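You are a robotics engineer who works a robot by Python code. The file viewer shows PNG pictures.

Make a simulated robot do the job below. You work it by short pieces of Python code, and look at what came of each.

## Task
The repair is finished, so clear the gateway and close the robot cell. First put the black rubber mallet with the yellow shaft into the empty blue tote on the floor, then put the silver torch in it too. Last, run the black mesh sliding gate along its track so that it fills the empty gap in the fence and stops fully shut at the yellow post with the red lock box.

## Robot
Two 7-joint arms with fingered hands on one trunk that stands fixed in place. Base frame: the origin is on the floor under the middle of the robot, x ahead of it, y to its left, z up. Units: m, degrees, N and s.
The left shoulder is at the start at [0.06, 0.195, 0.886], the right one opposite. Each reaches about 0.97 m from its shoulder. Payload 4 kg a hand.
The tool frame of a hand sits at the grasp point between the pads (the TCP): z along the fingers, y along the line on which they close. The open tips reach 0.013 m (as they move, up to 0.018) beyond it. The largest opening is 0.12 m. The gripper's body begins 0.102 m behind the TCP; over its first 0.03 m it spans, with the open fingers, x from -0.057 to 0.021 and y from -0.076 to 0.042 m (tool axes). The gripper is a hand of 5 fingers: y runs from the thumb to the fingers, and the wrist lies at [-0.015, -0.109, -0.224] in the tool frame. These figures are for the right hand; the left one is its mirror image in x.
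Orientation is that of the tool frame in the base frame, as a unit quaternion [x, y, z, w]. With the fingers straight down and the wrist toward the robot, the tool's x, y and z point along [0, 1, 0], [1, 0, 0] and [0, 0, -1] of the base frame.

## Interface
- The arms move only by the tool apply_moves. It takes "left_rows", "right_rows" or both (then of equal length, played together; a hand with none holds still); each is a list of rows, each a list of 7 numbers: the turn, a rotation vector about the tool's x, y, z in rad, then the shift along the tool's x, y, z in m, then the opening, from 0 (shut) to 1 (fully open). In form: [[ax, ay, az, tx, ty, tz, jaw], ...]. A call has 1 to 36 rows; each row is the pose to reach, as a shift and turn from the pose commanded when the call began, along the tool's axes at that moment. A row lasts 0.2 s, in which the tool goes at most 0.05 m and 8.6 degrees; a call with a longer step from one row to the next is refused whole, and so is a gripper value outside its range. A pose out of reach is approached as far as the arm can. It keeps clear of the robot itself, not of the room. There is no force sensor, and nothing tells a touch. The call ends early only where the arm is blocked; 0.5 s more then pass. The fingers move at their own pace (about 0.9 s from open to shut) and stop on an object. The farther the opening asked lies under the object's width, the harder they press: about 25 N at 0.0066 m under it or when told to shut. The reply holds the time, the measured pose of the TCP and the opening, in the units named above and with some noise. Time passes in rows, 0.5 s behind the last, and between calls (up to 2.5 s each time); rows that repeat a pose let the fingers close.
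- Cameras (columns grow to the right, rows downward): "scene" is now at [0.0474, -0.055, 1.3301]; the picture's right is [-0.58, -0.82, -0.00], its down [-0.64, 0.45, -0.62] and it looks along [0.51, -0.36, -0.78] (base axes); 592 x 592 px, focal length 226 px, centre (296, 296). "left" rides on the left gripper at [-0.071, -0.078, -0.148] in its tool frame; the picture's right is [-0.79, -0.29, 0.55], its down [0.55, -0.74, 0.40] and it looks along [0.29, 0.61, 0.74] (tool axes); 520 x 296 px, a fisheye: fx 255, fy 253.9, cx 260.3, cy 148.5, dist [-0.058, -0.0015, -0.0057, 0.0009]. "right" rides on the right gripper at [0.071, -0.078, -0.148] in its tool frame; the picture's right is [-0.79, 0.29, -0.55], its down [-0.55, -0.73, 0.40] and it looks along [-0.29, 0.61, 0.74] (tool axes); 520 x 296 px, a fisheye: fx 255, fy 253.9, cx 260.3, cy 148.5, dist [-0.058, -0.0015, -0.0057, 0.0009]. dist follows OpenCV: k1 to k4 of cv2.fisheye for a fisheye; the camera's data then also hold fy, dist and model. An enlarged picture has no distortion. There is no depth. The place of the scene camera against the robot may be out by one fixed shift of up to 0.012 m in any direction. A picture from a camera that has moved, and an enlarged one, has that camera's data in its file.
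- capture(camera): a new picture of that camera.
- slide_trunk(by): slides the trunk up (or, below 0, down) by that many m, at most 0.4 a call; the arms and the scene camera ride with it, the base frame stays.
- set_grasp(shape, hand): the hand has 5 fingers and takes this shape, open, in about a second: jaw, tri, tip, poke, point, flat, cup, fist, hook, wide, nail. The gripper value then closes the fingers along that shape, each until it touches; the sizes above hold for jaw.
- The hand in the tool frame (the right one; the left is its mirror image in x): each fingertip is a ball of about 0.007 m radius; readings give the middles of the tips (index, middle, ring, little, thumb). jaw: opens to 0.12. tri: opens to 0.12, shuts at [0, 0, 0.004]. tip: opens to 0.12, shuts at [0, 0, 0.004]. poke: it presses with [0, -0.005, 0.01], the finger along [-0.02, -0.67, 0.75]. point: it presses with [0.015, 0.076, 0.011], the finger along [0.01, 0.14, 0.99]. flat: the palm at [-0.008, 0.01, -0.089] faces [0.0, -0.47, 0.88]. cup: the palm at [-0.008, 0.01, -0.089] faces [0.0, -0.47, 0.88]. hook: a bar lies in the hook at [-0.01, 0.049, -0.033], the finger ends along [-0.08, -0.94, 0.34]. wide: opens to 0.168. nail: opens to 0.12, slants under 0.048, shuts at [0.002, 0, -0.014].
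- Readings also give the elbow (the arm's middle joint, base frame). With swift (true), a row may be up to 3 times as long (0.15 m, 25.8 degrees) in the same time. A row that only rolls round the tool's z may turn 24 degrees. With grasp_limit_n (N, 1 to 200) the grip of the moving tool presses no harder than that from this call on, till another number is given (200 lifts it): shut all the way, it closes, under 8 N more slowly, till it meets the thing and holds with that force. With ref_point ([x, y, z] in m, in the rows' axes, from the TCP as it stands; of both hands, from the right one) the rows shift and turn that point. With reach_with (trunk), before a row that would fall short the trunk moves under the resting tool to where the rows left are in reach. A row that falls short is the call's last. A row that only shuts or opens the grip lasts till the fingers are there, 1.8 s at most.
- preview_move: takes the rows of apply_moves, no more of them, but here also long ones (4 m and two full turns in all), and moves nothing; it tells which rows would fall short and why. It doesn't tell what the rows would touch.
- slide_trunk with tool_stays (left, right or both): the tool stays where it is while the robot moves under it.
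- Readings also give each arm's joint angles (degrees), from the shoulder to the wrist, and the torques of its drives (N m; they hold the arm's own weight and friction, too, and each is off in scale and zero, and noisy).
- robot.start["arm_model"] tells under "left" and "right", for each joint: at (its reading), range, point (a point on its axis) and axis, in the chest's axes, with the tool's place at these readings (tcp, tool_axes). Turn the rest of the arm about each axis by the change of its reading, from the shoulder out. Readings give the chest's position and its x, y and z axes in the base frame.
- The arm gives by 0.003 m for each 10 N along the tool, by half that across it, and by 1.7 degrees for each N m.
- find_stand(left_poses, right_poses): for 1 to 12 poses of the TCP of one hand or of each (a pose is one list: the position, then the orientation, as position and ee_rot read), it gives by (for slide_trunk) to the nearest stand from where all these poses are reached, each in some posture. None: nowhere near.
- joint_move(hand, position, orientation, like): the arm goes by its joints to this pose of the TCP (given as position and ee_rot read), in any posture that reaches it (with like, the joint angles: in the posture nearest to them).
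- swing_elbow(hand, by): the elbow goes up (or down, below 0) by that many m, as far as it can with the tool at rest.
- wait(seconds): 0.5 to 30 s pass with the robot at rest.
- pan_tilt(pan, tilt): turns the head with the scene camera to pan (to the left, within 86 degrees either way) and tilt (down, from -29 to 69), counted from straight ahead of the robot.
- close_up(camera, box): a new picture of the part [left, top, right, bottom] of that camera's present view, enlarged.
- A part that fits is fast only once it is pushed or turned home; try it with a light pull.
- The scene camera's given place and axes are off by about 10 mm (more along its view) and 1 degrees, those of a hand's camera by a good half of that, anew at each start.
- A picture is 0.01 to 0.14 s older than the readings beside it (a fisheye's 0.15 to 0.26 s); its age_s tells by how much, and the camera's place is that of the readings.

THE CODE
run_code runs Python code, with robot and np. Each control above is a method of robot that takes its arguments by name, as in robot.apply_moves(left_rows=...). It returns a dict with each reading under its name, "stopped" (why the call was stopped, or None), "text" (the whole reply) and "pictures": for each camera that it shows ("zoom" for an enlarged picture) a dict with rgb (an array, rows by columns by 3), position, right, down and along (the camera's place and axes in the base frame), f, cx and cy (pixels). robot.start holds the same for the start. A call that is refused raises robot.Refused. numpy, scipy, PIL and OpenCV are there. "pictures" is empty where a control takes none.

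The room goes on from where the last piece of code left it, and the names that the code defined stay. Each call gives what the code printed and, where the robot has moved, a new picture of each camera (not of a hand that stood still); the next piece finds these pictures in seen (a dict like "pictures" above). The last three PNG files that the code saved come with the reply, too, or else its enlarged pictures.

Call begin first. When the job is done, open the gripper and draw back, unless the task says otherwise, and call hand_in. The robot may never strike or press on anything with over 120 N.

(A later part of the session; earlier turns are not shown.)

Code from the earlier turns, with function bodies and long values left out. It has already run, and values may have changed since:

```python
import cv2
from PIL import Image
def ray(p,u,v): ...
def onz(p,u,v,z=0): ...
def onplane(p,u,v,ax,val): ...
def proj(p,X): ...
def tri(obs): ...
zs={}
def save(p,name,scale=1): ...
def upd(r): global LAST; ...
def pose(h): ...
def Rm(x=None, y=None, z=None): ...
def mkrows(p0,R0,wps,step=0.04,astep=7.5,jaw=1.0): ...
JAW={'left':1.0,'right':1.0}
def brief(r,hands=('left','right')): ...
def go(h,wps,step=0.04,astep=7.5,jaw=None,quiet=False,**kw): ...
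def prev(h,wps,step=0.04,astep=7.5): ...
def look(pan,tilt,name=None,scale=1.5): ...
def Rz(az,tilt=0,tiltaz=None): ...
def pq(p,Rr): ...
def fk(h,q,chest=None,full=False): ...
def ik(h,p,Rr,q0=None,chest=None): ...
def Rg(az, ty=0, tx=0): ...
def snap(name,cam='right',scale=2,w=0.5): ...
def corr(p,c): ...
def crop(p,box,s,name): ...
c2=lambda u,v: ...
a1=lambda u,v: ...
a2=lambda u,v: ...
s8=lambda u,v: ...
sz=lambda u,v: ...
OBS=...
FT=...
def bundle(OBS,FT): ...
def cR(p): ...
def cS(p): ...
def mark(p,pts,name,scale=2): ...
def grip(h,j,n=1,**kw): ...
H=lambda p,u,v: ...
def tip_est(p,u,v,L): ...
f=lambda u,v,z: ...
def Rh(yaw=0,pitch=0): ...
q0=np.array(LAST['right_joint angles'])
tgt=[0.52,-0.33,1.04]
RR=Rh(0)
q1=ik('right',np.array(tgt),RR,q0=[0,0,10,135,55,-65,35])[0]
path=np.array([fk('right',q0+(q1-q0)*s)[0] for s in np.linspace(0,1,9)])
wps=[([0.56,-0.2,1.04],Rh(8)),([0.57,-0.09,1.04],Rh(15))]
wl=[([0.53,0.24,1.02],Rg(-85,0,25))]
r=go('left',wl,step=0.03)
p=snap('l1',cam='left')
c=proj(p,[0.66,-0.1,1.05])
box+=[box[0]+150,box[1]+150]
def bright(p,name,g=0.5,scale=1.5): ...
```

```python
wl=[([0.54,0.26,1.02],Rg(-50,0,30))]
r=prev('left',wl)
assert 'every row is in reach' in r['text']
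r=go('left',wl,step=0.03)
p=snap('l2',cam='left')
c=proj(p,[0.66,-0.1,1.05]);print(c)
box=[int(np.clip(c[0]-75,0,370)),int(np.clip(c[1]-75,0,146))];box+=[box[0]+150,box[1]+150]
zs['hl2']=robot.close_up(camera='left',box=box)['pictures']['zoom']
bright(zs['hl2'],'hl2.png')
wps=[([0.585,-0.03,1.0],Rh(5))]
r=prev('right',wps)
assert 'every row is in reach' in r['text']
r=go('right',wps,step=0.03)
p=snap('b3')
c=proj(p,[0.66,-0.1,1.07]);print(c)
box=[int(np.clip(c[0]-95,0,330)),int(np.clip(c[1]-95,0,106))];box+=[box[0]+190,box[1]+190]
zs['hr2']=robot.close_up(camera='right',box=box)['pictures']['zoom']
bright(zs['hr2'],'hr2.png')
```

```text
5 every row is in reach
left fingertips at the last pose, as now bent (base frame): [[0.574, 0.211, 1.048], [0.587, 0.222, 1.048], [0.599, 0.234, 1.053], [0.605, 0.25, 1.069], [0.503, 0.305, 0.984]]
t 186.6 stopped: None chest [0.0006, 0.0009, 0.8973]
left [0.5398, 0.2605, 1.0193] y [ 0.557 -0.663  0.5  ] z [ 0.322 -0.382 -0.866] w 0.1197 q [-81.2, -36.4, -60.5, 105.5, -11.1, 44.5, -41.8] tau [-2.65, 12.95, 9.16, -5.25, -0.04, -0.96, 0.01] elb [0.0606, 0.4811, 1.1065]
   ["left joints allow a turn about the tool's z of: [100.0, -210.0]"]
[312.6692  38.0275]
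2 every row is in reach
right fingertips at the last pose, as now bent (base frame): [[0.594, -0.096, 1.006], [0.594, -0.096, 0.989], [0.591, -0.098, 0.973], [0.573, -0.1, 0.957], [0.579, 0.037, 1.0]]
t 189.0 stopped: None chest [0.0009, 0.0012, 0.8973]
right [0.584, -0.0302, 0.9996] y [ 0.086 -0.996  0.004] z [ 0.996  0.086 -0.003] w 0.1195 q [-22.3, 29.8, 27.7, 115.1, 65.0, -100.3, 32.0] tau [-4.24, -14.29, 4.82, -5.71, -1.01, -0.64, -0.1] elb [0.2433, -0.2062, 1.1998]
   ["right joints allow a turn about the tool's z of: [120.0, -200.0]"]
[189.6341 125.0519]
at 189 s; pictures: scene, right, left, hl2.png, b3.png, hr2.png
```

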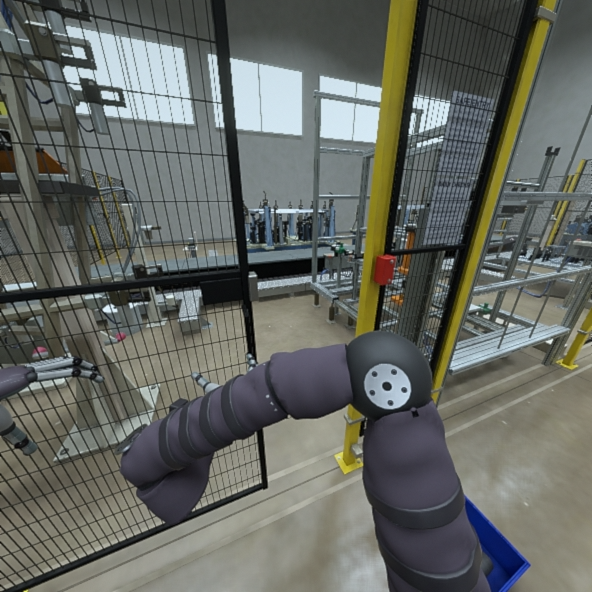

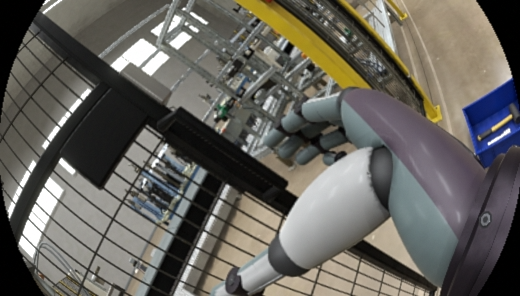

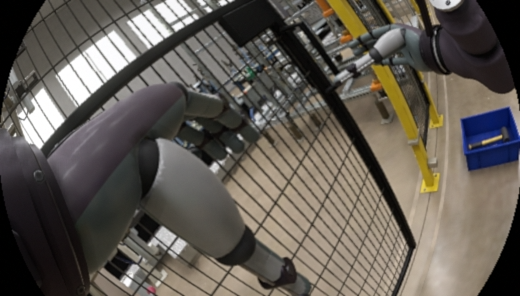

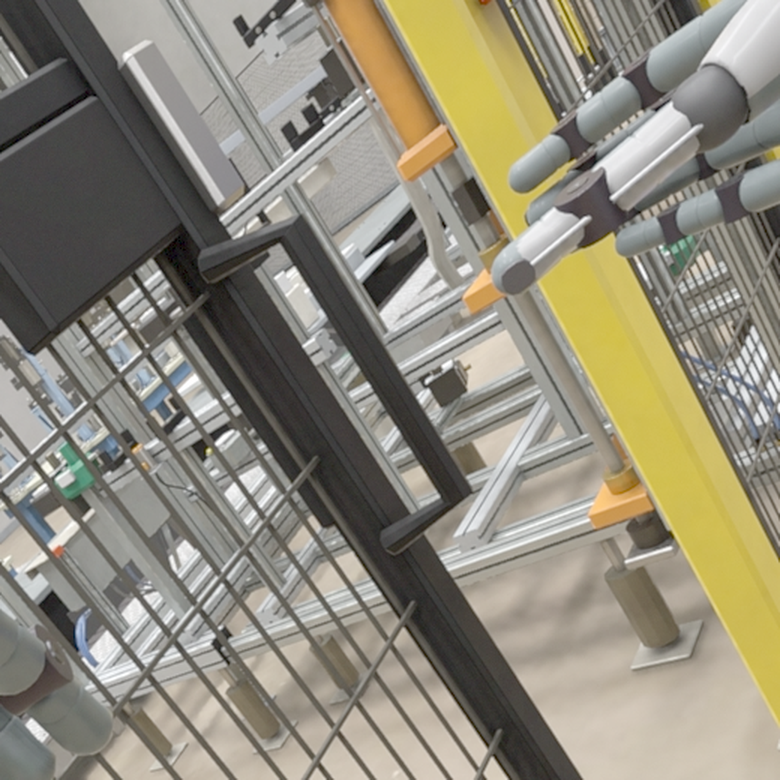

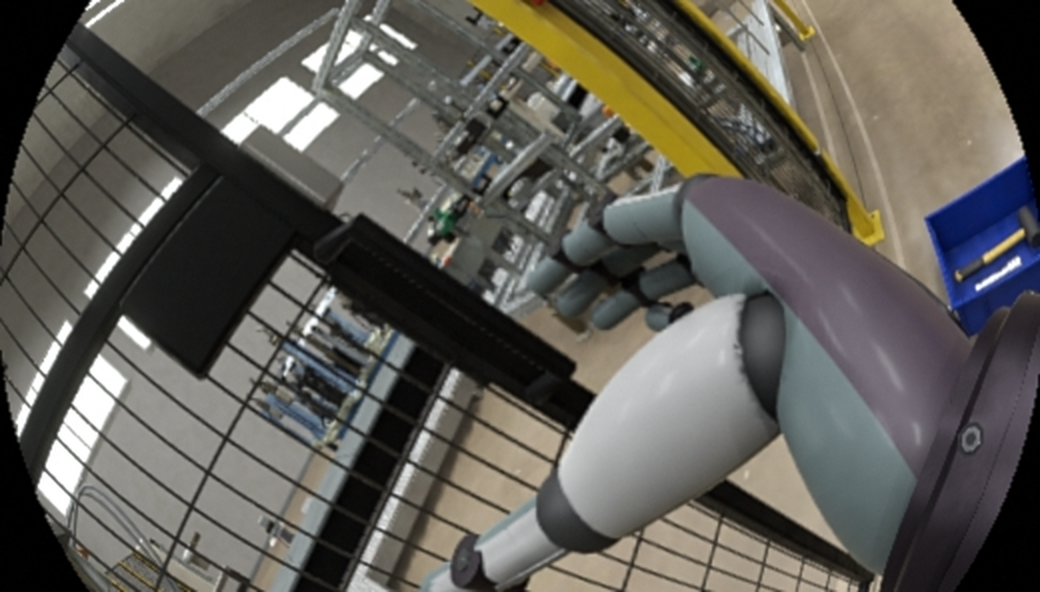

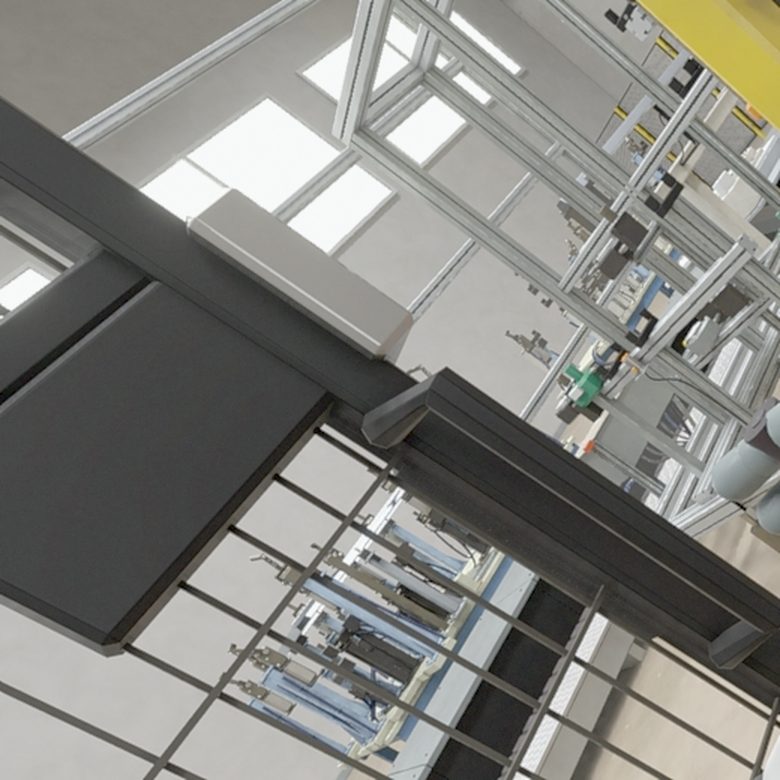

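```python
A=lambda u,v:(zs['hr'],'R',u/1.5,v/1.5)
B=lambda u,v:(zs['hr2'],'R',u/1.5,v/1.5)
C=lambda u,v:(zs['hl2'],'L',u/1.5,v/1.5)
O2=dict(OBS)
O2.update({
'plateBL':([A(80,537),B(108,652),C(33,352)],None),
'plateTR':([A(120,145),B(158,282),C(95,96)],None),
'latchTL':([A(150,78),B(190,225),C(124,62)],None),
'latchBL':([A(345,208),B(380,358),C(218,210)],None),
'latchBR':([A(378,160),B(412,318),C(245,190)],None),
'kneeT':([A(395,280),B(437,390),C(292,232)],None),
'rootT':([A(335,281),B(372,428),C(205,265)],None),
'rootB':([B(718,652),C(388,540)],None),
'wire1':([A(365,305),B(398,457),C(207,296)],None),
'wire2':([A(572,428),B(604,586),C(317,458)],None),
'screwT':([(zs['red1'],'R',237,204),(zs['b'],'S',243,232),(zs['hl'],'L',447/1.5,110/1.5)],None),
'screwB':([(zs['red1'],'R',369,307),(zs['b'],'S',234,347),(zs['hl'],'L',503/1.5,181/1.5)],None),
'redTLback':([(zs['red1'],'R',147,288),(zs['b'],'S',175,202),(zs['hl'],'L',387/1.5,143/1.5)],None),
'redBLback':([(zs['red1'],'R',324,421),(zs['b'],'S',172,358),(zs['hl'],'L',467/1.5,238/1.5)],None),
'redBLfront':([(zs['red1'],'R',364,360),(zs['b'],'S',210,371),(zs['hl'],'L',512/1.5,200/1.5)],None),
})
CAL2,PT2=bundle(O2,FT)
print(CAL2)
for k,v in PT2.items():print(k,v)
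print('kneeB',onplane(corr(zs['hl2'],CAL2['L']),458/1.5,492/1.5,1,PT2['kneeT'][1]))
```

```text
plA R [ 0.4 -0.3]; plA R [0.4 0.6]; plA R [-0.1 -0.2]; plA S [-0.2 -0.1]; plA S [-0.3 -0.3]; plB R [0.1 0.3]; plB R [-0.6  0.2]; plB R [ 0.3 -0.2]; plB S [-0.  -0.2]; plB S [-0.   0.1]; plC R [-0.4 -0.4]; plC R [0.7 0.5]; plC R [-0.2 -0.6]; plC S [-0.1 -0.1]; plC S [-0.3 -0. ]; bolt1 R [0.1 0.2]; bolt1 R [-0.2 -0. ]; bolt1 R [0.1 0. ]; bolt1 S [-0.   0.2]; bolt1 S [-0.1 -0.1]; bolt2 R [-0.2 -0.1]; bolt2 R [0.1 0. ]; bolt2 S [0.1 0.2]; bolt2 S [-0.  0.]; far R [0.4 0.4]; far R [-0.6 -0.2]; far S [ 0.2 -0.2]; far S [0.1 0.3]; toteT2 R [ 0.2 -0.1]; toteT2 R [-0.1  0.3]; toteT2 S [ 0.  -0.2]; toteT2 S [-0.3 -0.2]; toteT1 R [-0. -0.]; toteT1 S [0.3 0.1]; toteT1 S [-0.3 -0.1]; hole R [ 0.1 -0.1]; hole R [-0.1  0.1]; hole S [ 0.  -0.2]; collar R [ 0.1 -0.8]; collar R [-0.1  0.7]; collar R [ 0.1 -0.4]; collar S [0.4 0.6]; neck R [-0.5 -0.1]; neck R [-0.3  0.4]; neck R [ 0.  -0.3]; neck S [0.7 0.1]; stop1 R [0.8 2.8]; stop1 R [-0.4 -1. ]; stop1 S [0.2 0. ]; stop2 R [-0.  -0.1]; stop2 R [0.  0.1]; stop2 S [-0.1  0. ]; plateBL R [ 1.3 -0.8]; plateBL R [-1.6  1.7]; plateBL L [ 0.6 -0.6]; plateTR R [-0.1 -0. ]; plateTR R [-0.1 -0.3]; plateTR L [0.1 0.7]; latchTL R [0.  0.6]; latchTL R [ 0.3 -0.5]; latchTL L [-0.6 -0.2]; latchBL R [-0.4 -0.1]; latchBL R [ 0.1 -0.2]; latchBL L [0.3 0.6]; latchBR R [-0.1  0.2]; latchBR R [ 0.3 -0.1]; latchBR L [-0.3 -0.1]; kneeT R [-0.3  0. ]; kneeT R [0.5 0.1]; kneeT L [-0.3 -0.3]; rootT R [0.5 0.4]; rootT R [-0.  -0.2]; rootT L [-0.7 -0.5]; rootB R [-0.1 -0. ]; rootB L [0.1 0.1]; wire1 R [-0.4 -0.2]; wire1 R [ 0.1 -0. ]; wire1 L [0.3 0.4]; wire2 R [-0.2 -0.5]; wire2 R [-0.2  0.6]; wire2 L [0.7 0. ]; screwT R [-0.  -0.1]; screwT S [-0.1 -0. ]; screwT L [0.1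 0.2]; screwB R [-0.2  0.2]; screwB S [ 0.3 -0. ]; screwB L [0.3 0. ]; redTLback R [-0.1  0.3]; redTLback S [0.4 0. ]; redTLback L [-0.  -0.2]; redBLback R [-0. -0.]; redBLback S [0. 0.]; redBLback L [-0.  0.]; redBLfront R [ 0.7 -0.4]; redBLfront S [-1.   0.1]; redBLfront L [-1.3 -0.3]; ft [-0.4 -0.1]; ft [-0.2  0.2]; ft [-0.4  0.3]; ft [0.6 0.1]; 
{'R': array([ 0.0123, -0.001 , -0.0136,  0.0002, -0.0013, -0.001 ]), 'S': array([-0.0037,  0.005 ,  0.0065,  0.007 ,  0.0058,  0.0127]), 'L': array([ 0.0041, -0.0034, -0.0104,  0.0018, -0.0023, -0.0006])}
plA [ 0.7278 -0.5578  0.0039]
plB [ 0.8343 -0.5554  0.0058]
plC [ 0.7278 -0.685   0.0055]
bolt1 [ 0.8095 -0.5707  0.0105]
bolt2 [ 0.7519 -0.6686  0.0078]
far [ 0.7313 -1.1167  0.0043]
toteT2 [ 0.5551 -0.964   0.1465]
toteT1 [ 0.538  -0.6677  0.1454]
hole [ 0.864  -0.4348  0.0205]
collar [ 0.774  -0.4424  0.0182]
neck [ 0.6143 -0.4611  0.0337]
stop1 [ 0.7039 -0.6038  0.1761]
stop2 [ 0.7031 -0.6382  0.1788]
plateBL [ 0.7287 -0.0003  1.1224]
plateTR [ 0.714  -0.1094  1.1883]
latchTL [ 0.7085 -0.1327  1.1939]
latchBL [ 0.7075 -0.1315  1.1172]
latchBR [ 0.7037 -0.1528  1.1175]
kneeT [ 0.6668 -0.1101  1.0905]
rootT [ 0.7137 -0.1081  1.104 ]
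rootB [ 0.7139 -0.1106  0.9349]
wire1 [ 0.7218 -0.1078  1.0905]
wire2 [ 0.7207 -0.1093  0.9928]
screwT [ 0.6937 -0.6289  1.191 ]
screwB [ 0.6938 -0.6296  1.1218]
redTLback [ 0.7442 -0.6036  1.2038]
redBLback [ 0.7445 -0.6045  1.1082]
redBLfront [ 0.6939 -0.6021  1.1095]
kneeB [ 0.6642 -0.1101  0.9445]
at 189 s; pictures: none, as the robot has not moved
```

```python
CAL=CAL2
def cL(p): return corr(p,CAL['L'])
RH=Rh(4)
wps=[([0.59,-0.115,1.035],RH,0.65),([0.64,-0.112,1.035],RH,0.65)]
r=prev('right',wps+[([0.674,-0.11,1.035],),([0.677,-0.6,1.035],)])
assert 'every row is in reach' in r['text']
r=go('right',wps,step=0.02,grasp_limit_n=200)
p=snap('b4')
mark(cR(p),[[0.666,-0.110,z] for z in (0.95,0.99,1.035,1.06,1.09)],'b4.png')
im=np.array(Image.open('b4.png'));bright({'rgb':im},'b4.png',0.6,1)
```

```text
19 every row is in reach
right fingertips at the last pose, as now bent (base frame): [[0.688, -0.666, 1.039], [0.688, -0.666, 1.022], [0.684, -0.667, 1.006], [0.666, -0.669, 0.99], [0.675, -0.533, 1.033]]
t 191.5 stopped: None chest [0.001, 0.001, 0.8973]
right [0.6395, -0.1123, 1.0358] y [ 0.071 -0.997 -0.003] z [ 0.997  0.071 -0.001] w 0.0779 q [-14.3, 21.7, 23.8, 112.8, 61.0, -86.9, 27.3] tau [-4.23, -12.75, 4.23, -6.81, -1.34, -0.5, -0.02] elb [0.2132, -0.2521, 1.2083]
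   ["right joints allow a turn about the tool's z of: [110.0, -220.0]"]
at 192 s; pictures: scene, right, b4.png
```

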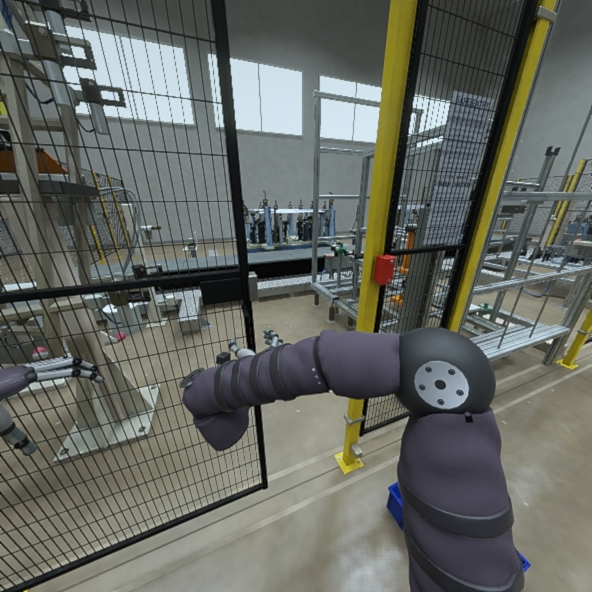

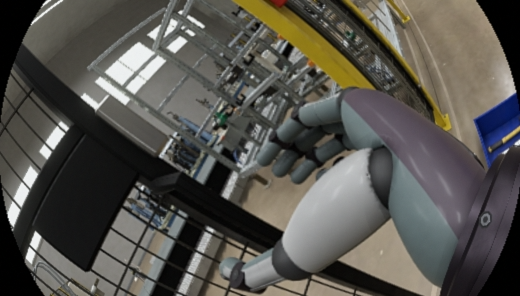

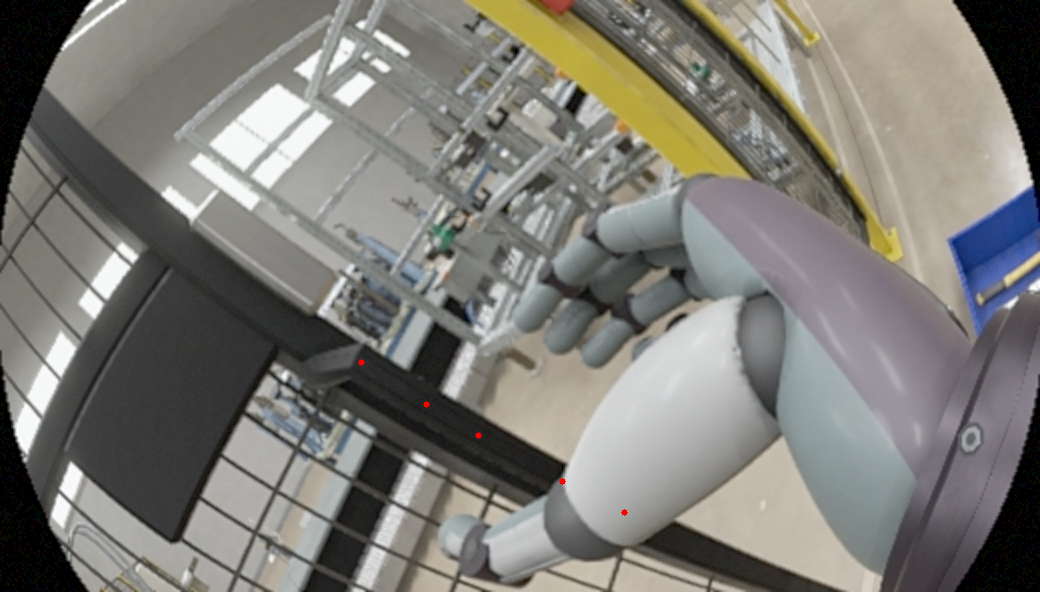

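```python
r=go('right',[([0.673,-0.1095,1.035],RH)],step=0.01)
upd(robot.wait(seconds=0.5));TAU0=np.array(LAST['right_joint torques'])
def side(name):
    p=robot.capture(camera='left')['pictures']['left'];c=proj(p,pose('right')[0])
    box=[int(np.clip(c[0]-55,0,410)),int(np.clip(c[1]-55,0,186))];box+=[box[0]+110,box[1]+110]
    zs[name]=robot.close_up(camera='left',box=box)['pictures']['zoom'];bright(zs[name],name+'.png',0.6,1.2)
side('s1')
rows=[[0,0,0,0,0,0,float(j)] for j in (0.5,0.38,0.28,0.2,0.14,0.08,0.05,0.05,0.05)]
r=upd(robot.apply_moves(right_rows=rows));JAW['right']=0.05;brief(r,('right',));print(r['right_fingertips'])
p=snap('b5');bright(p,'b5.png',0.6,2)
side('s2')
```

```text
t 193.2 stopped: None chest [0.001, 0.001, 0.8973]
right [0.6735, -0.1092, 1.0347] y [ 0.071 -0.997 -0.003] z [ 0.997  0.071 -0.001] w 0.0779 q [-13.8, 25.4, 22.7, 107.0, 59.0, -84.9, 25.6] tau [-4.65, -14.23, 4.63, -7.28, -1.35, -0.43, -0.06] elb [0.235, -0.2435, 1.2001]
   ["right joints allow a turn about the tool's z of: [360.0, -360.0]"]
t 198.8 stopped: None chest [0.0013, 0.0011, 0.8973]
right [0.6746, -0.1097, 1.0337] y [ 0.072 -0.997 -0.001] z [ 0.997  0.072 -0.001] w 0.0072 q [-13.8, 25.5, 22.6, 106.9, 58.9, -84.8, 25.5] tau [-4.29, -15.84, 4.41, -6.02, -0.92, -0.95, 0.12] elb [0.235, -0.2435, 1.2001]
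   ["right joints allow a turn about the tool's z of: [360.0, -360.0]"]
[[0.0053, 0.0084, 0.0042], [-0.0114, 0.01, 0.0039], [-0.027, 0.0125, 0.0002], [-0.0426, 0.0096, -0.0148], [-0.0011, -0.0104, 0.0029]]
at 199 s; pictures: scene, right, s1.png, b5.png, s2.png
```

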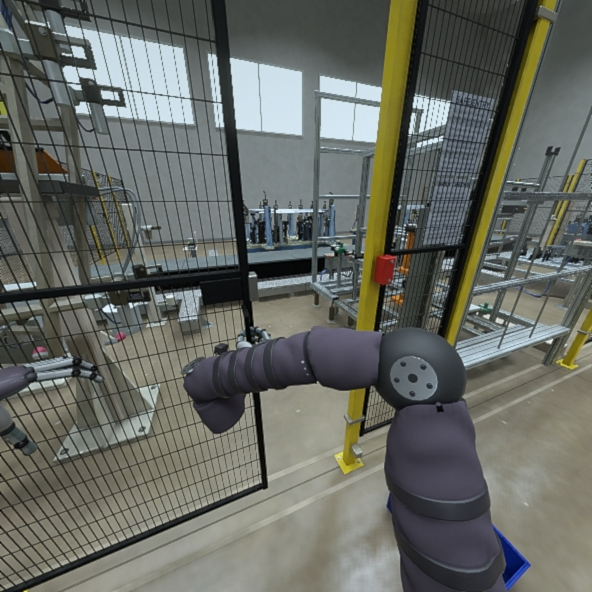

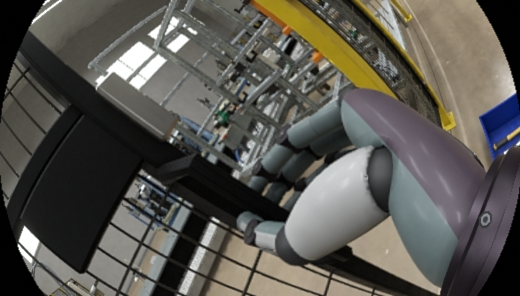

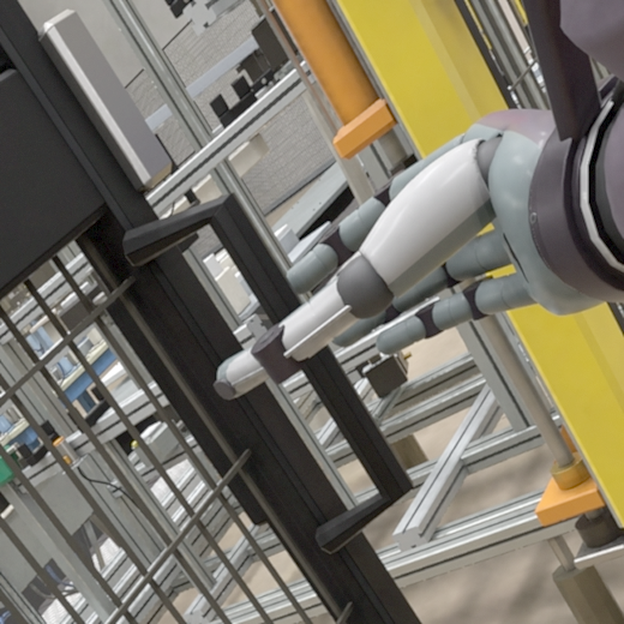

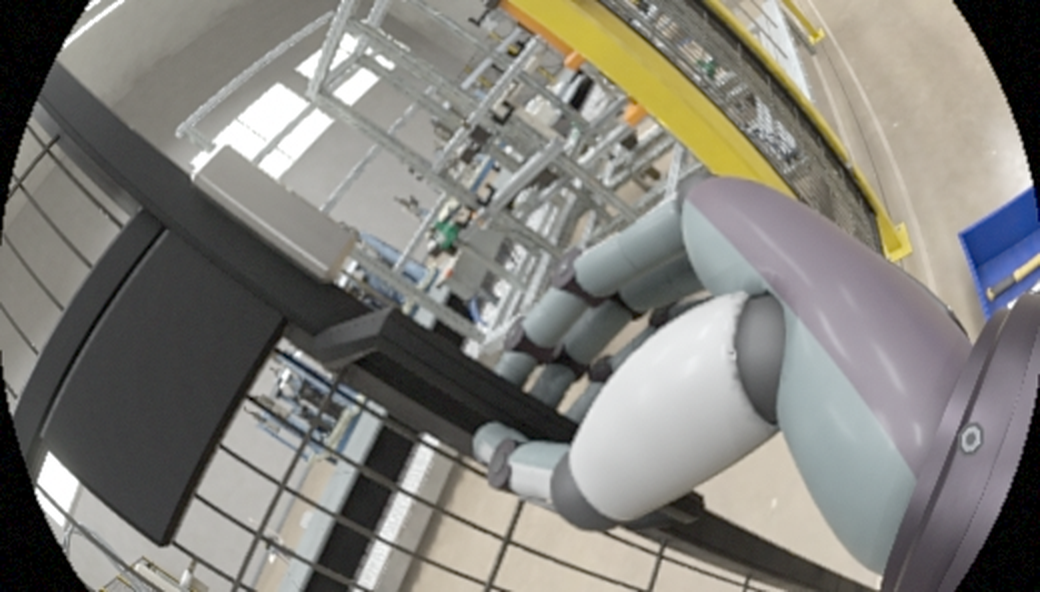

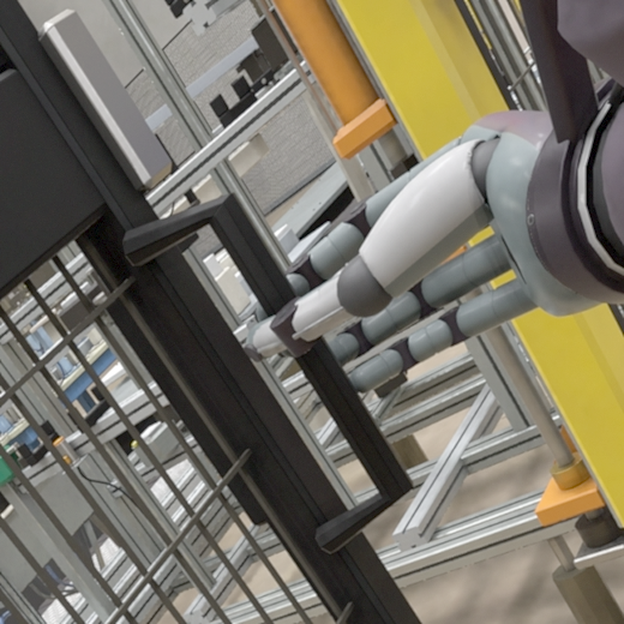

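```python
CMD=np.array([0.673,-0.1095,1.035])
def jac(q):
    J=np.zeros((3,7));p0=fk('right',q)[0]
    for i in range(7):
        dq=np.array(q,float);dq[i]+=0.1;J[:,i]=(fk('right',dq)[0]-p0)/np.radians(0.1)
    return J
def rel(d,step,jaw=None,ease=False):
    global CMD
    if jaw is not None: JAW['right']=jaw
    d=np.array(d,float);n=max(1,int(np.ceil(np.linalg.norm(d)/step)))
    ss=np.arange(1,n+1)/n
    if ease: ss=0.35*ss+0.65*(1-np.cos(np.pi*ss))/2
    rows=[[0,0,0,*[float(x) for x in RH.inv().apply(d*s)],JAW['right']] for s in ss]
    r=upd(robot.apply_moves(right_rows=rows));CMD=CMD+d
    brief(r,('right',));print('cmd',CMD,'err',np.array(r['right_position'])-CMD,'tips',r['right_fingertips'])
    return r
def latch(p=None):
    zs['lat']=robot.close_up(camera='scene',box=p)['pictures']['zoom']
r=rel([0.0002,-0.04,0],0.005,ease=True)
J=jac(r['right_joint angles']);print('F by hand',np.linalg.lstsq(J.T,np.array(r['right_joint torques'])-TAU0,rcond=None)[0])
p=snap('b6');bright(p,'b6.png',0.6,2)
side('s3')
```

```text
t 201.7 stopped: None chest [0.0015, 0.0016, 0.896]
right [0.6747, -0.1426, 1.0345] y [ 0.079 -0.997 -0.006] z [ 0.997  0.079 -0.001] w 0.0077 q [-10.9, 21.8, 21.4, 110.0, 57.7, -80.6, 27.0] tau [1.58, -16.73, -1.25, -7.52, -0.5, -2.7, 0.16] elb [0.2193, -0.2611, 1.2096]
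   ["right joints allow a turn about the tool's z of: [110.0, -230.0]"]
cmd [ 0.6732 -0.1495  1.035 ] err [ 0.0015  0.0069 -0.0005] tips [[0.0062, 0.0052, 0.0037], [-0.0116, 0.0092, 0.0043], [-0.0278, 0.0079, -0.0013], [-0.0423, 0.0067, -0.0144], [0.0002, -0.0176, 0.005]]
F by hand [  1.6927 -11.2215  -0.9808]
at 202 s; pictures: scene, right, b6.png, s3.png
```

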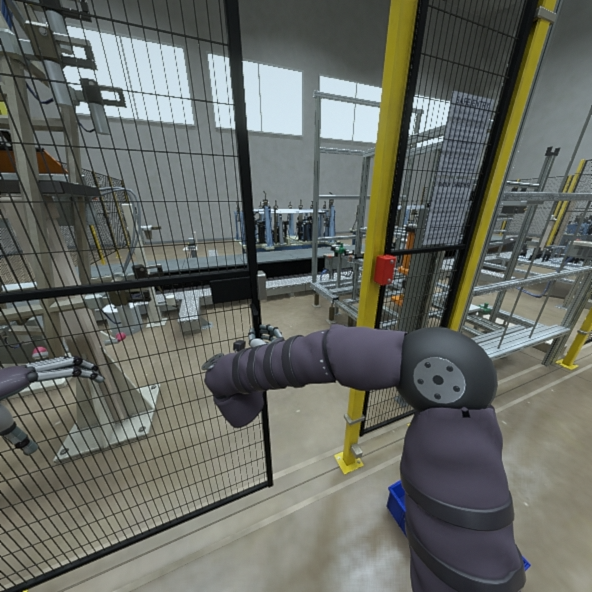

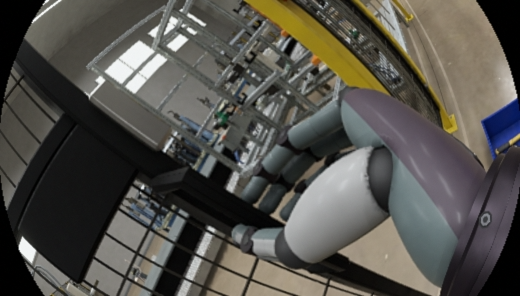

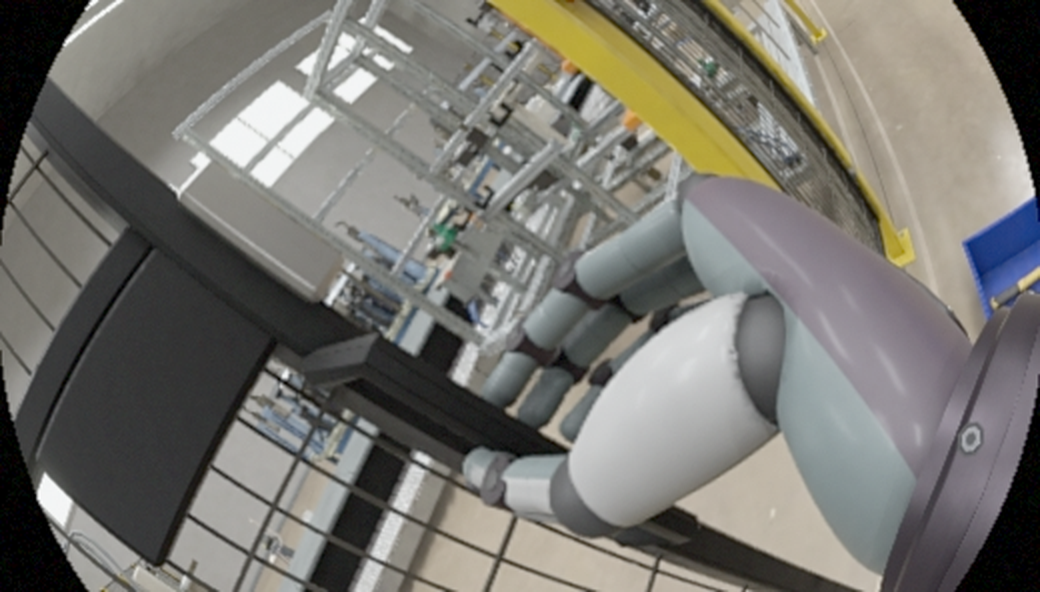

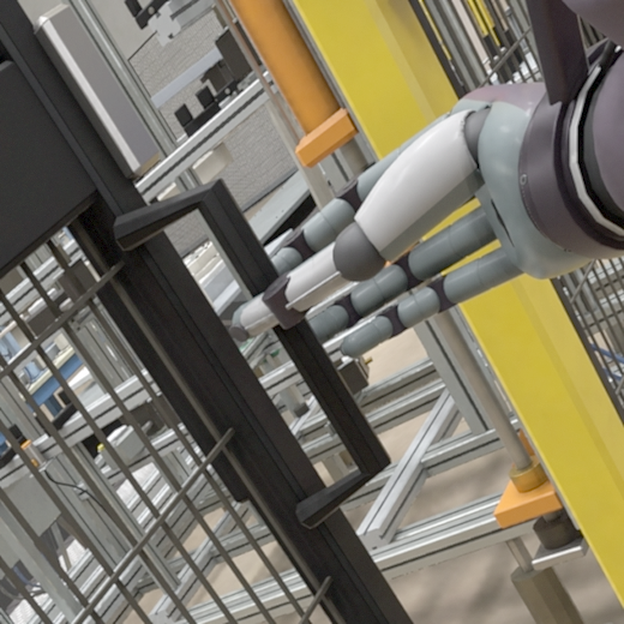

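```python
r=rel([0.001,-0.19,0],0.008,ease=True)
J=jac(r['right_joint angles'])
p=snap('b7');bright(p,'b7.png',0.6,2)
ok=abs(r['right_position'][1]-CMD[1])<0.015 and r['right_fingertips'][4][1]>-0.025 and not r['stopped']
if ok:
    r=rel([0.001,-0.17,0],0.008,ease=True)
    p=snap('b8');bright(p,'b8.png',0.6,2)
    zs['lat']=robot.close_up(camera='scene',box=[320,230,420,330])['pictures']['zoom'];bright(zs['lat'],'lat.png',0.7,1.2)
```

```text
t 207.7 stopped: None chest [0.0014, 0.0012, 0.896]
right [0.6772, -0.3323, 1.0347] y [ 0.079 -0.997 -0.003] z [ 0.997  0.079 -0.004] w 0.0053 q [4.0, 9.3, 11.3, 115.3, 44.9, -58.3, 35.2] tau [2.12, -15.07, -2.14, -9.39, -0.42, -2.8, 0.29] elb [0.1547, -0.3104, 1.2183]
   ["right joints allow a turn about the tool's z of: [60.0, -270.0]"]
cmd [ 0.6742 -0.3395  1.035 ] err [ 0.003   0.0072 -0.0003] tips [[0.0058, 0.0098, 0.0052], [-0.0104, 0.0104, 0.005], [-0.0269, 0.0109, -0.0003], [-0.0433, 0.0135, -0.0147], [0.0013, -0.0097, 0.0036]]
t 213.2 stopped: None chest [0.0011, 0.0011, 0.896]
right [0.6786, -0.5018, 1.0339] y [ 0.079 -0.997 -0.003] z [ 0.997  0.079 -0.004] w 0.0044 q [16.7, 9.2, 2.1, 107.6, 25.2, -40.4, 50.1] tau [2.91, -15.92, -2.53, -10.1, -0.23, -2.17, 0.14] elb [0.1505, -0.3368, 1.2103]
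   ["right joints allow a turn about the tool's z of: [30.0, -290.0]"]
cmd [ 0.6752 -0.5095  1.035 ] err [ 0.0034  0.0077 -0.0011] tips [[0.0058, 0.0098, 0.0052], [-0.0104, 0.0104, 0.005], [-0.0269, 0.0109, -0.0003], [-0.0433, 0.0135, -0.0147], [0.0, -0.0108, 0.0033]]
at 214 s; pictures: scene, right, b7.png, b8.png, lat.png
```

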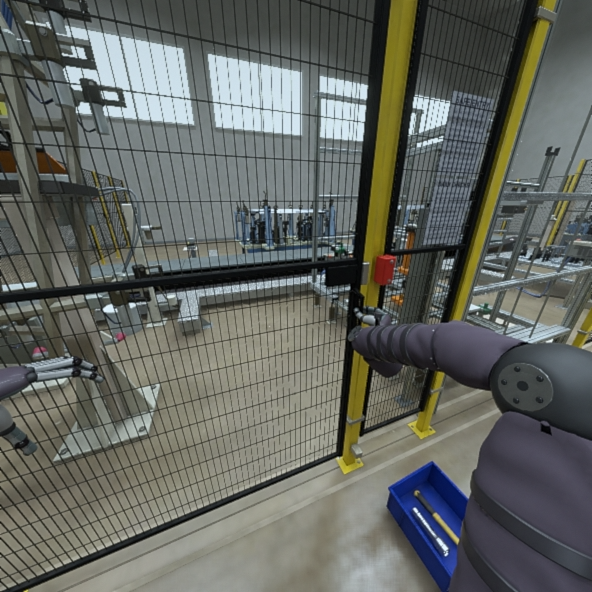

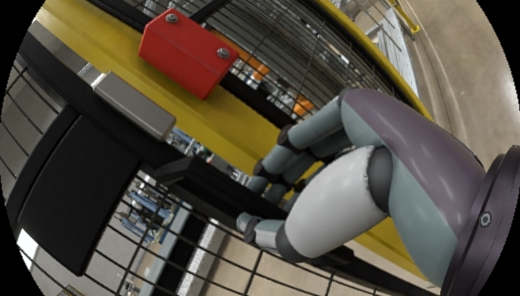

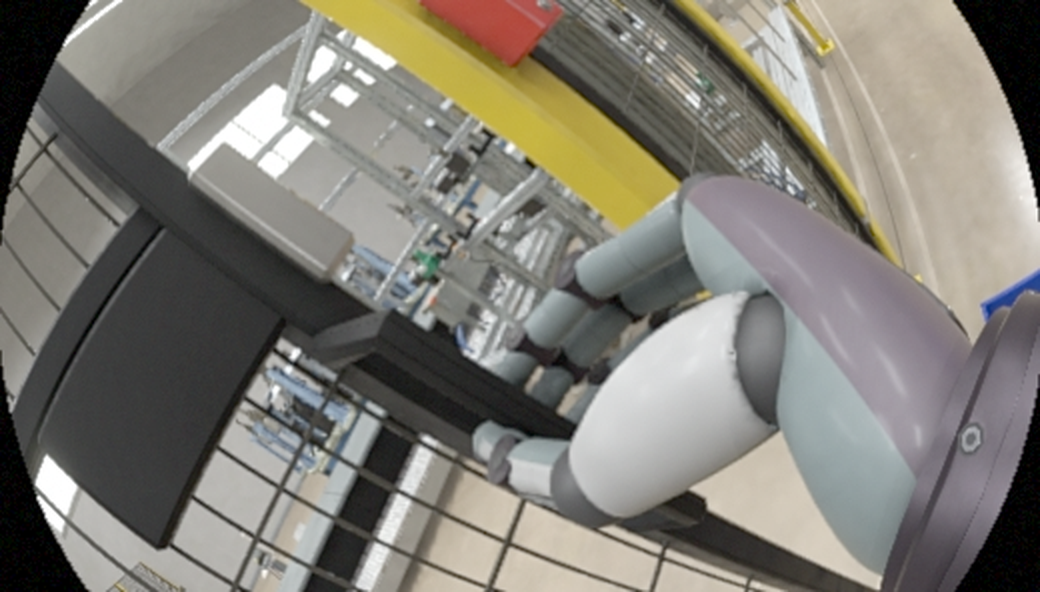

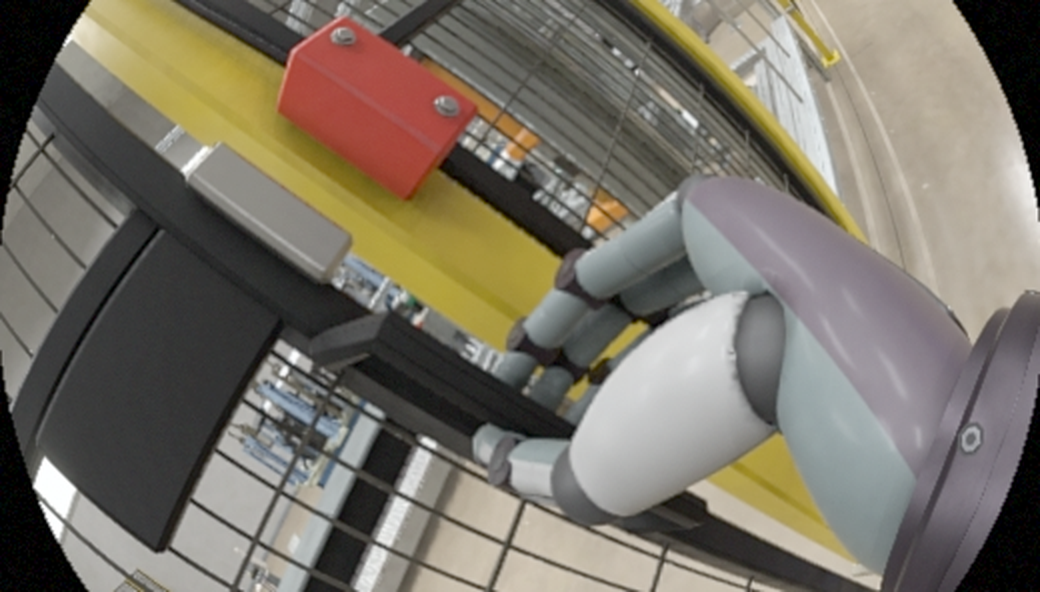

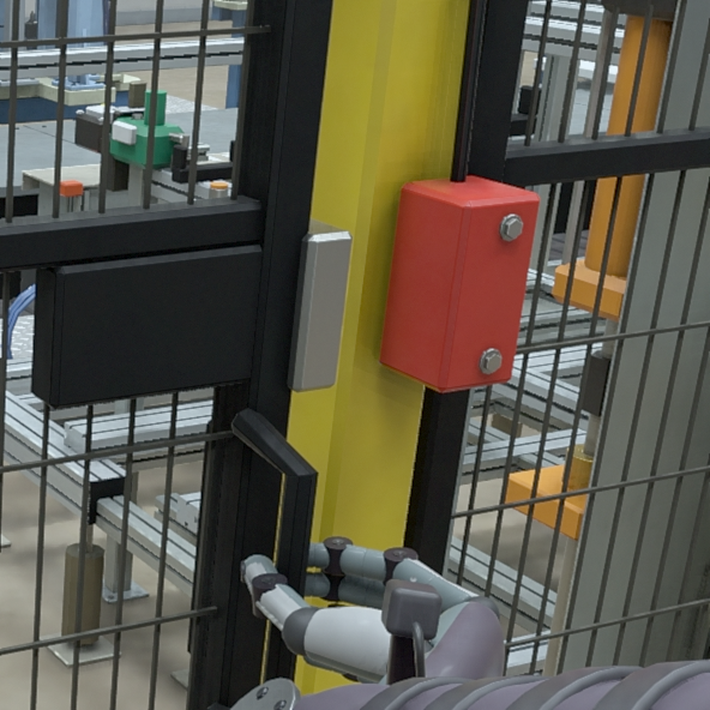

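```python
r=rel([0.0005,-0.05,0],0.004,ease=True)
p=snap('b9');bright(p,'b9.png',0.6,2)
zs['lat']=robot.close_up(camera='scene',box=[320,230,420,330])['pictures']['zoom'];bright(zs['lat'],'lat.png',0.7,1.2)
zs['bot']=robot.close_up(camera='scene',box=[305,400,395,490])['pictures']['zoom'];bright(zs['bot'],'bot.png',0.7,1.2)
```

```text
t 217.0 stopped: None chest [0.0014, 0.001, 0.8964]
right [0.6787, -0.5523, 1.0339] y [ 0.076 -0.997 -0.006] z [0.997 0.076 0.   ] w 0.0053 q [20.7, 11.1, 0.4, 103.3, 18.0, -36.4, 56.5] tau [2.89, -17.62, -2.88, -10.55, -0.23, -2.41, 0.16] elb [0.156, -0.3463, 1.2027]
   ["right joints allow a turn about the tool's z of: [20.0, -300.0]"]
cmd [ 0.6757 -0.5595  1.035 ] err [ 0.003   0.0072 -0.0011] tips [[0.0058, 0.0098, 0.0052], [-0.0104, 0.0104, 0.005], [-0.0269, 0.0109, -0.0003], [-0.0433, 0.0135, -0.0147], [0.0003, -0.0097, 0.0035]]
at 218 s; pictures: scene, right, b9.png, lat.png, bot.png
```

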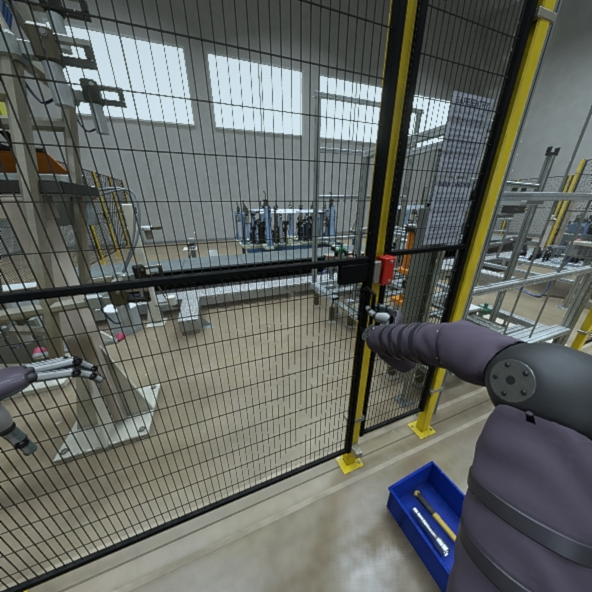

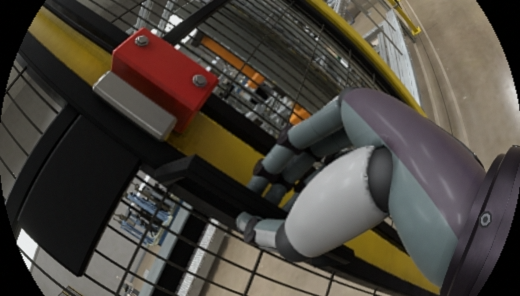

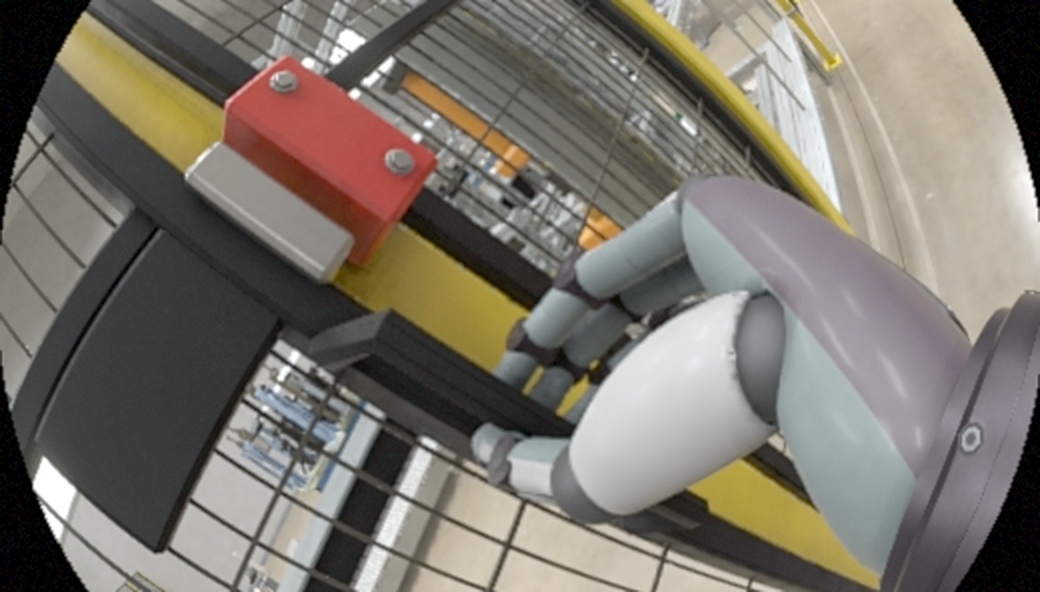

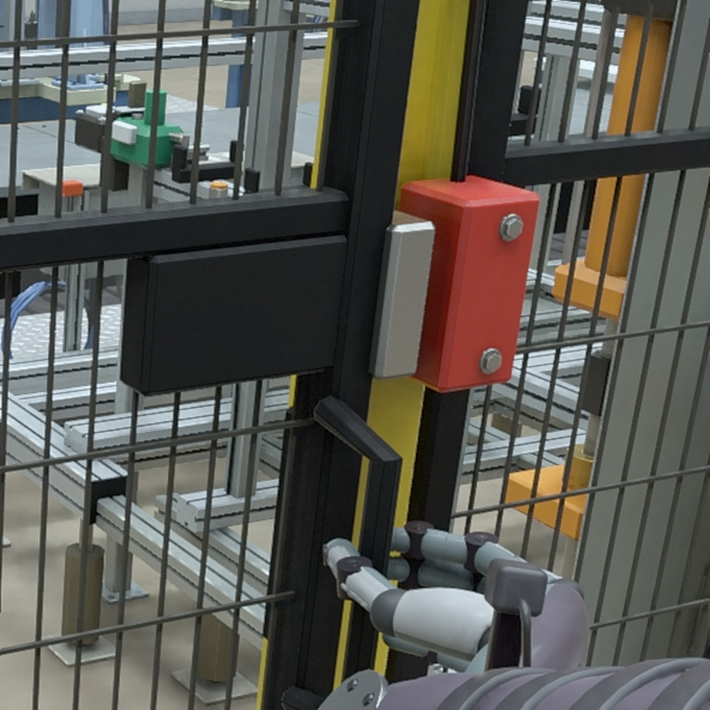

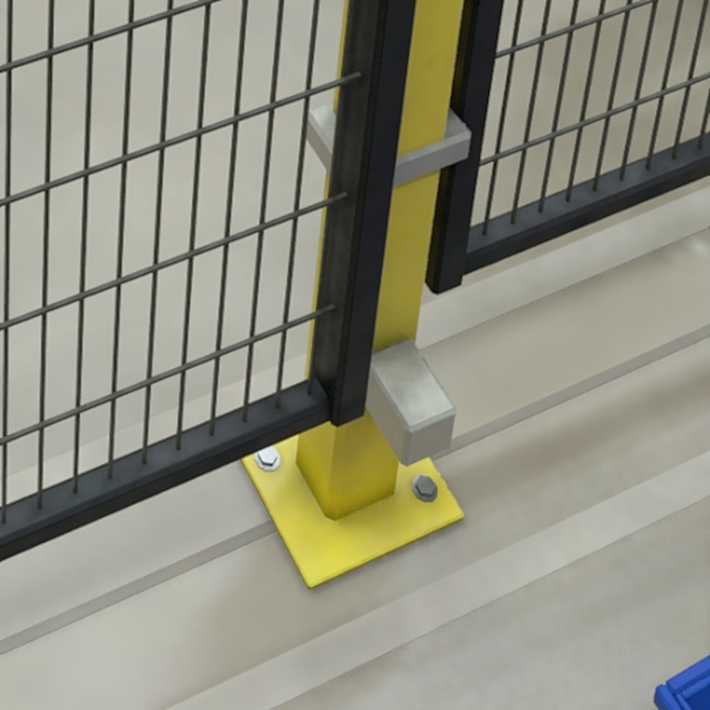

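```python
ref=zs['lat']['rgb'].copy()
def gate_shift():
    z=robot.close_up(camera='scene',box=[320,230,420,330])['pictures']['zoom'];zs['lat']=z
    g=lambda a:cv2.cvtColor(a,cv2.COLOR_RGB2GRAY).astype(np.float32)
    out=[]
    for (x0,y0,x1,y1) in ((318,186,342,312),(400,170,450,325)):
        T=g(ref)[y0:y1,x0:x1];m=cv2.matchTemplate(g(z['rgb']),T,cv2.TM_CCOEFF_NORMED);_,v,_,l=cv2.minMaxLoc(m)
        out.append((l[0]-x0,l[1]-y0,round(v,2)))
    return out
tauA=np.array(LAST['right_joint torques']);hist=[]
for i in range(5):
    r=rel([0,-0.005,0],0.002)
    upd(robot.wait(seconds=0.5));r=LAST
    F=np.linalg.lstsq(jac(r['right_joint angles']).T,np.array(r['right_joint torques'])-tauA,rcond=None)[0]
    s=gate_shift();hist.append(s[0][0]);print('>>',i,s,'dF',F.round(1))
    if len(hist)>=3 and hist[-1]-hist[-3]<=1: break
    if F[1]<-18: break
bright(zs['lat'],'lat.png',0.7,1.2)
p=snap('b10');bright(p,'b10.png',0.6,2)
zs['bot']=robot.close_up(camera='scene',box=[305,400,395,490])['pictures']['zoom'];bright(zs['bot'],'bot.png',0.7,1.2)
```

```text
t 218.6 stopped: None chest [0.0015, 0.001, 0.8964]
right [0.6791, -0.5574, 1.0338] y [ 0.076 -0.997 -0.006] z [0.997 0.076 0.   ] w 0.0067 q [21.1, 11.4, 0.3, 102.8, 17.3, -36.0, 57.1] tau [3.49, -17.2, -3.27, -10.76, -0.21, -2.4, 0.25] elb [0.1556, -0.3444, 1.2011]
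   ["right joints allow a turn about the tool's z of: [20.0, -300.0]"]
cmd [ 0.6757 -0.5645  1.035 ] err [ 0.0034  0.0071 -0.0012] tips [[0.0058, 0.0098, 0.0052], [-0.0104, 0.0104, 0.005], [-0.0269, 0.0109, -0.0003], [-0.0433, 0.0135, -0.0147], [-0.0004, -0.0118, 0.0039]]
>> 0 [(6, -1, 0.99), (0, 0, 0.98)] dF [-2.6  0.3  0. ]
t 220.2 stopped: None chest [0.0013, 0.0011, 0.8964]
right [0.6786, -0.5635, 1.0326] y [ 0.076 -0.997 -0.006] z [0.997 0.076 0.   ] w 0.0054 q [21.7, 11.8, 0.2, 102.3, 16.2, -35.7, 58.1] tau [3.24, -16.43, -3.18, -10.12, -0.03, -2.17, 0.06] elb [0.1611, -0.348, 1.2011]
   ["right joints allow a turn about the tool's z of: [20.0, -300.0]"]
cmd [ 0.6757 -0.5695  1.035 ] err [ 0.0029  0.006  -0.0024] tips [[0.0058, 0.0098, 0.0052], [-0.0104, 0.0104, 0.005], [-0.0269, 0.0109, -0.0003], [-0.0433, 0.0135, -0.0147], [0.0006, -0.0109, 0.0043]]
>> 1 [(15, -2, 0.98), (0, 0, 0.99)] dF [-1.3 -0.9 -1. ]
t 222.0 stopped: None chest [0.0013, 0.0013, 0.8964]
right [0.6799, -0.5653, 1.0341] y [ 0.078 -0.997 -0.004] z [0.997 0.078 0.   ] w 0.0063 q [21.9, 12.0, 0.1, 101.7, 15.8, -35.2, 58.4] tau [4.36, -16.85, -4.19, -10.69, 0.23, -2.43, 0.08] elb [0.1636, -0.3473, 1.2014]
   ["right joints allow a turn about the tool's z of: [20.0, -300.0]"]
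cmd [ 0.6757 -0.5745  1.035 ] err [ 0.0042  0.0092 -0.0009] tips [[0.0058, 0.0098, 0.0052], [-0.0104, 0.0104, 0.005], [-0.0269, 0.0109, -0.0003], [-0.0433, 0.0135, -0.0147], [-0.0006, -0.0125, 0.0043]]
>> 2 [(15, -1, 0.99), (1, 0, 0.95)] dF [-1.4 -2.3 -1. ]
t 223.8 stopped: None chest [0.0004, 0.0022, 0.8963]
right [0.6814, -0.5662, 1.0328] y [ 0.082 -0.997 -0.003] z [0.997 0.082 0.002] w 0.0062 q [22.4, 12.2, 0.2, 101.6, 14.7, -35.4, 59.5] tau [8.45, -18.12, -7.64, -12.58, 0.61, -3.16, 0.26] elb [0.1651, -0.3492, 1.1966]
   ["right joints allow a turn about the tool's z of: [20.0, -300.0]"]
cmd [ 0.6757 -0.5795  1.035 ] err [ 0.0057  0.0133 -0.0022] tips [[0.0058, 0.0098, 0.0052], [-0.0104, 0.0104, 0.005], [-0.0269, 0.0109, -0.0003], [-0.0433, 0.0135, -0.0147], [-0.0007, -0.013, 0.0034]]
>> 3 [(16, -1, 0.99), (1, 1, 0.98)] dF [ -0.3 -10.3  -0.2]
at 225 s; pictures: scene, right, lat.png, b10.png, bot.png
```

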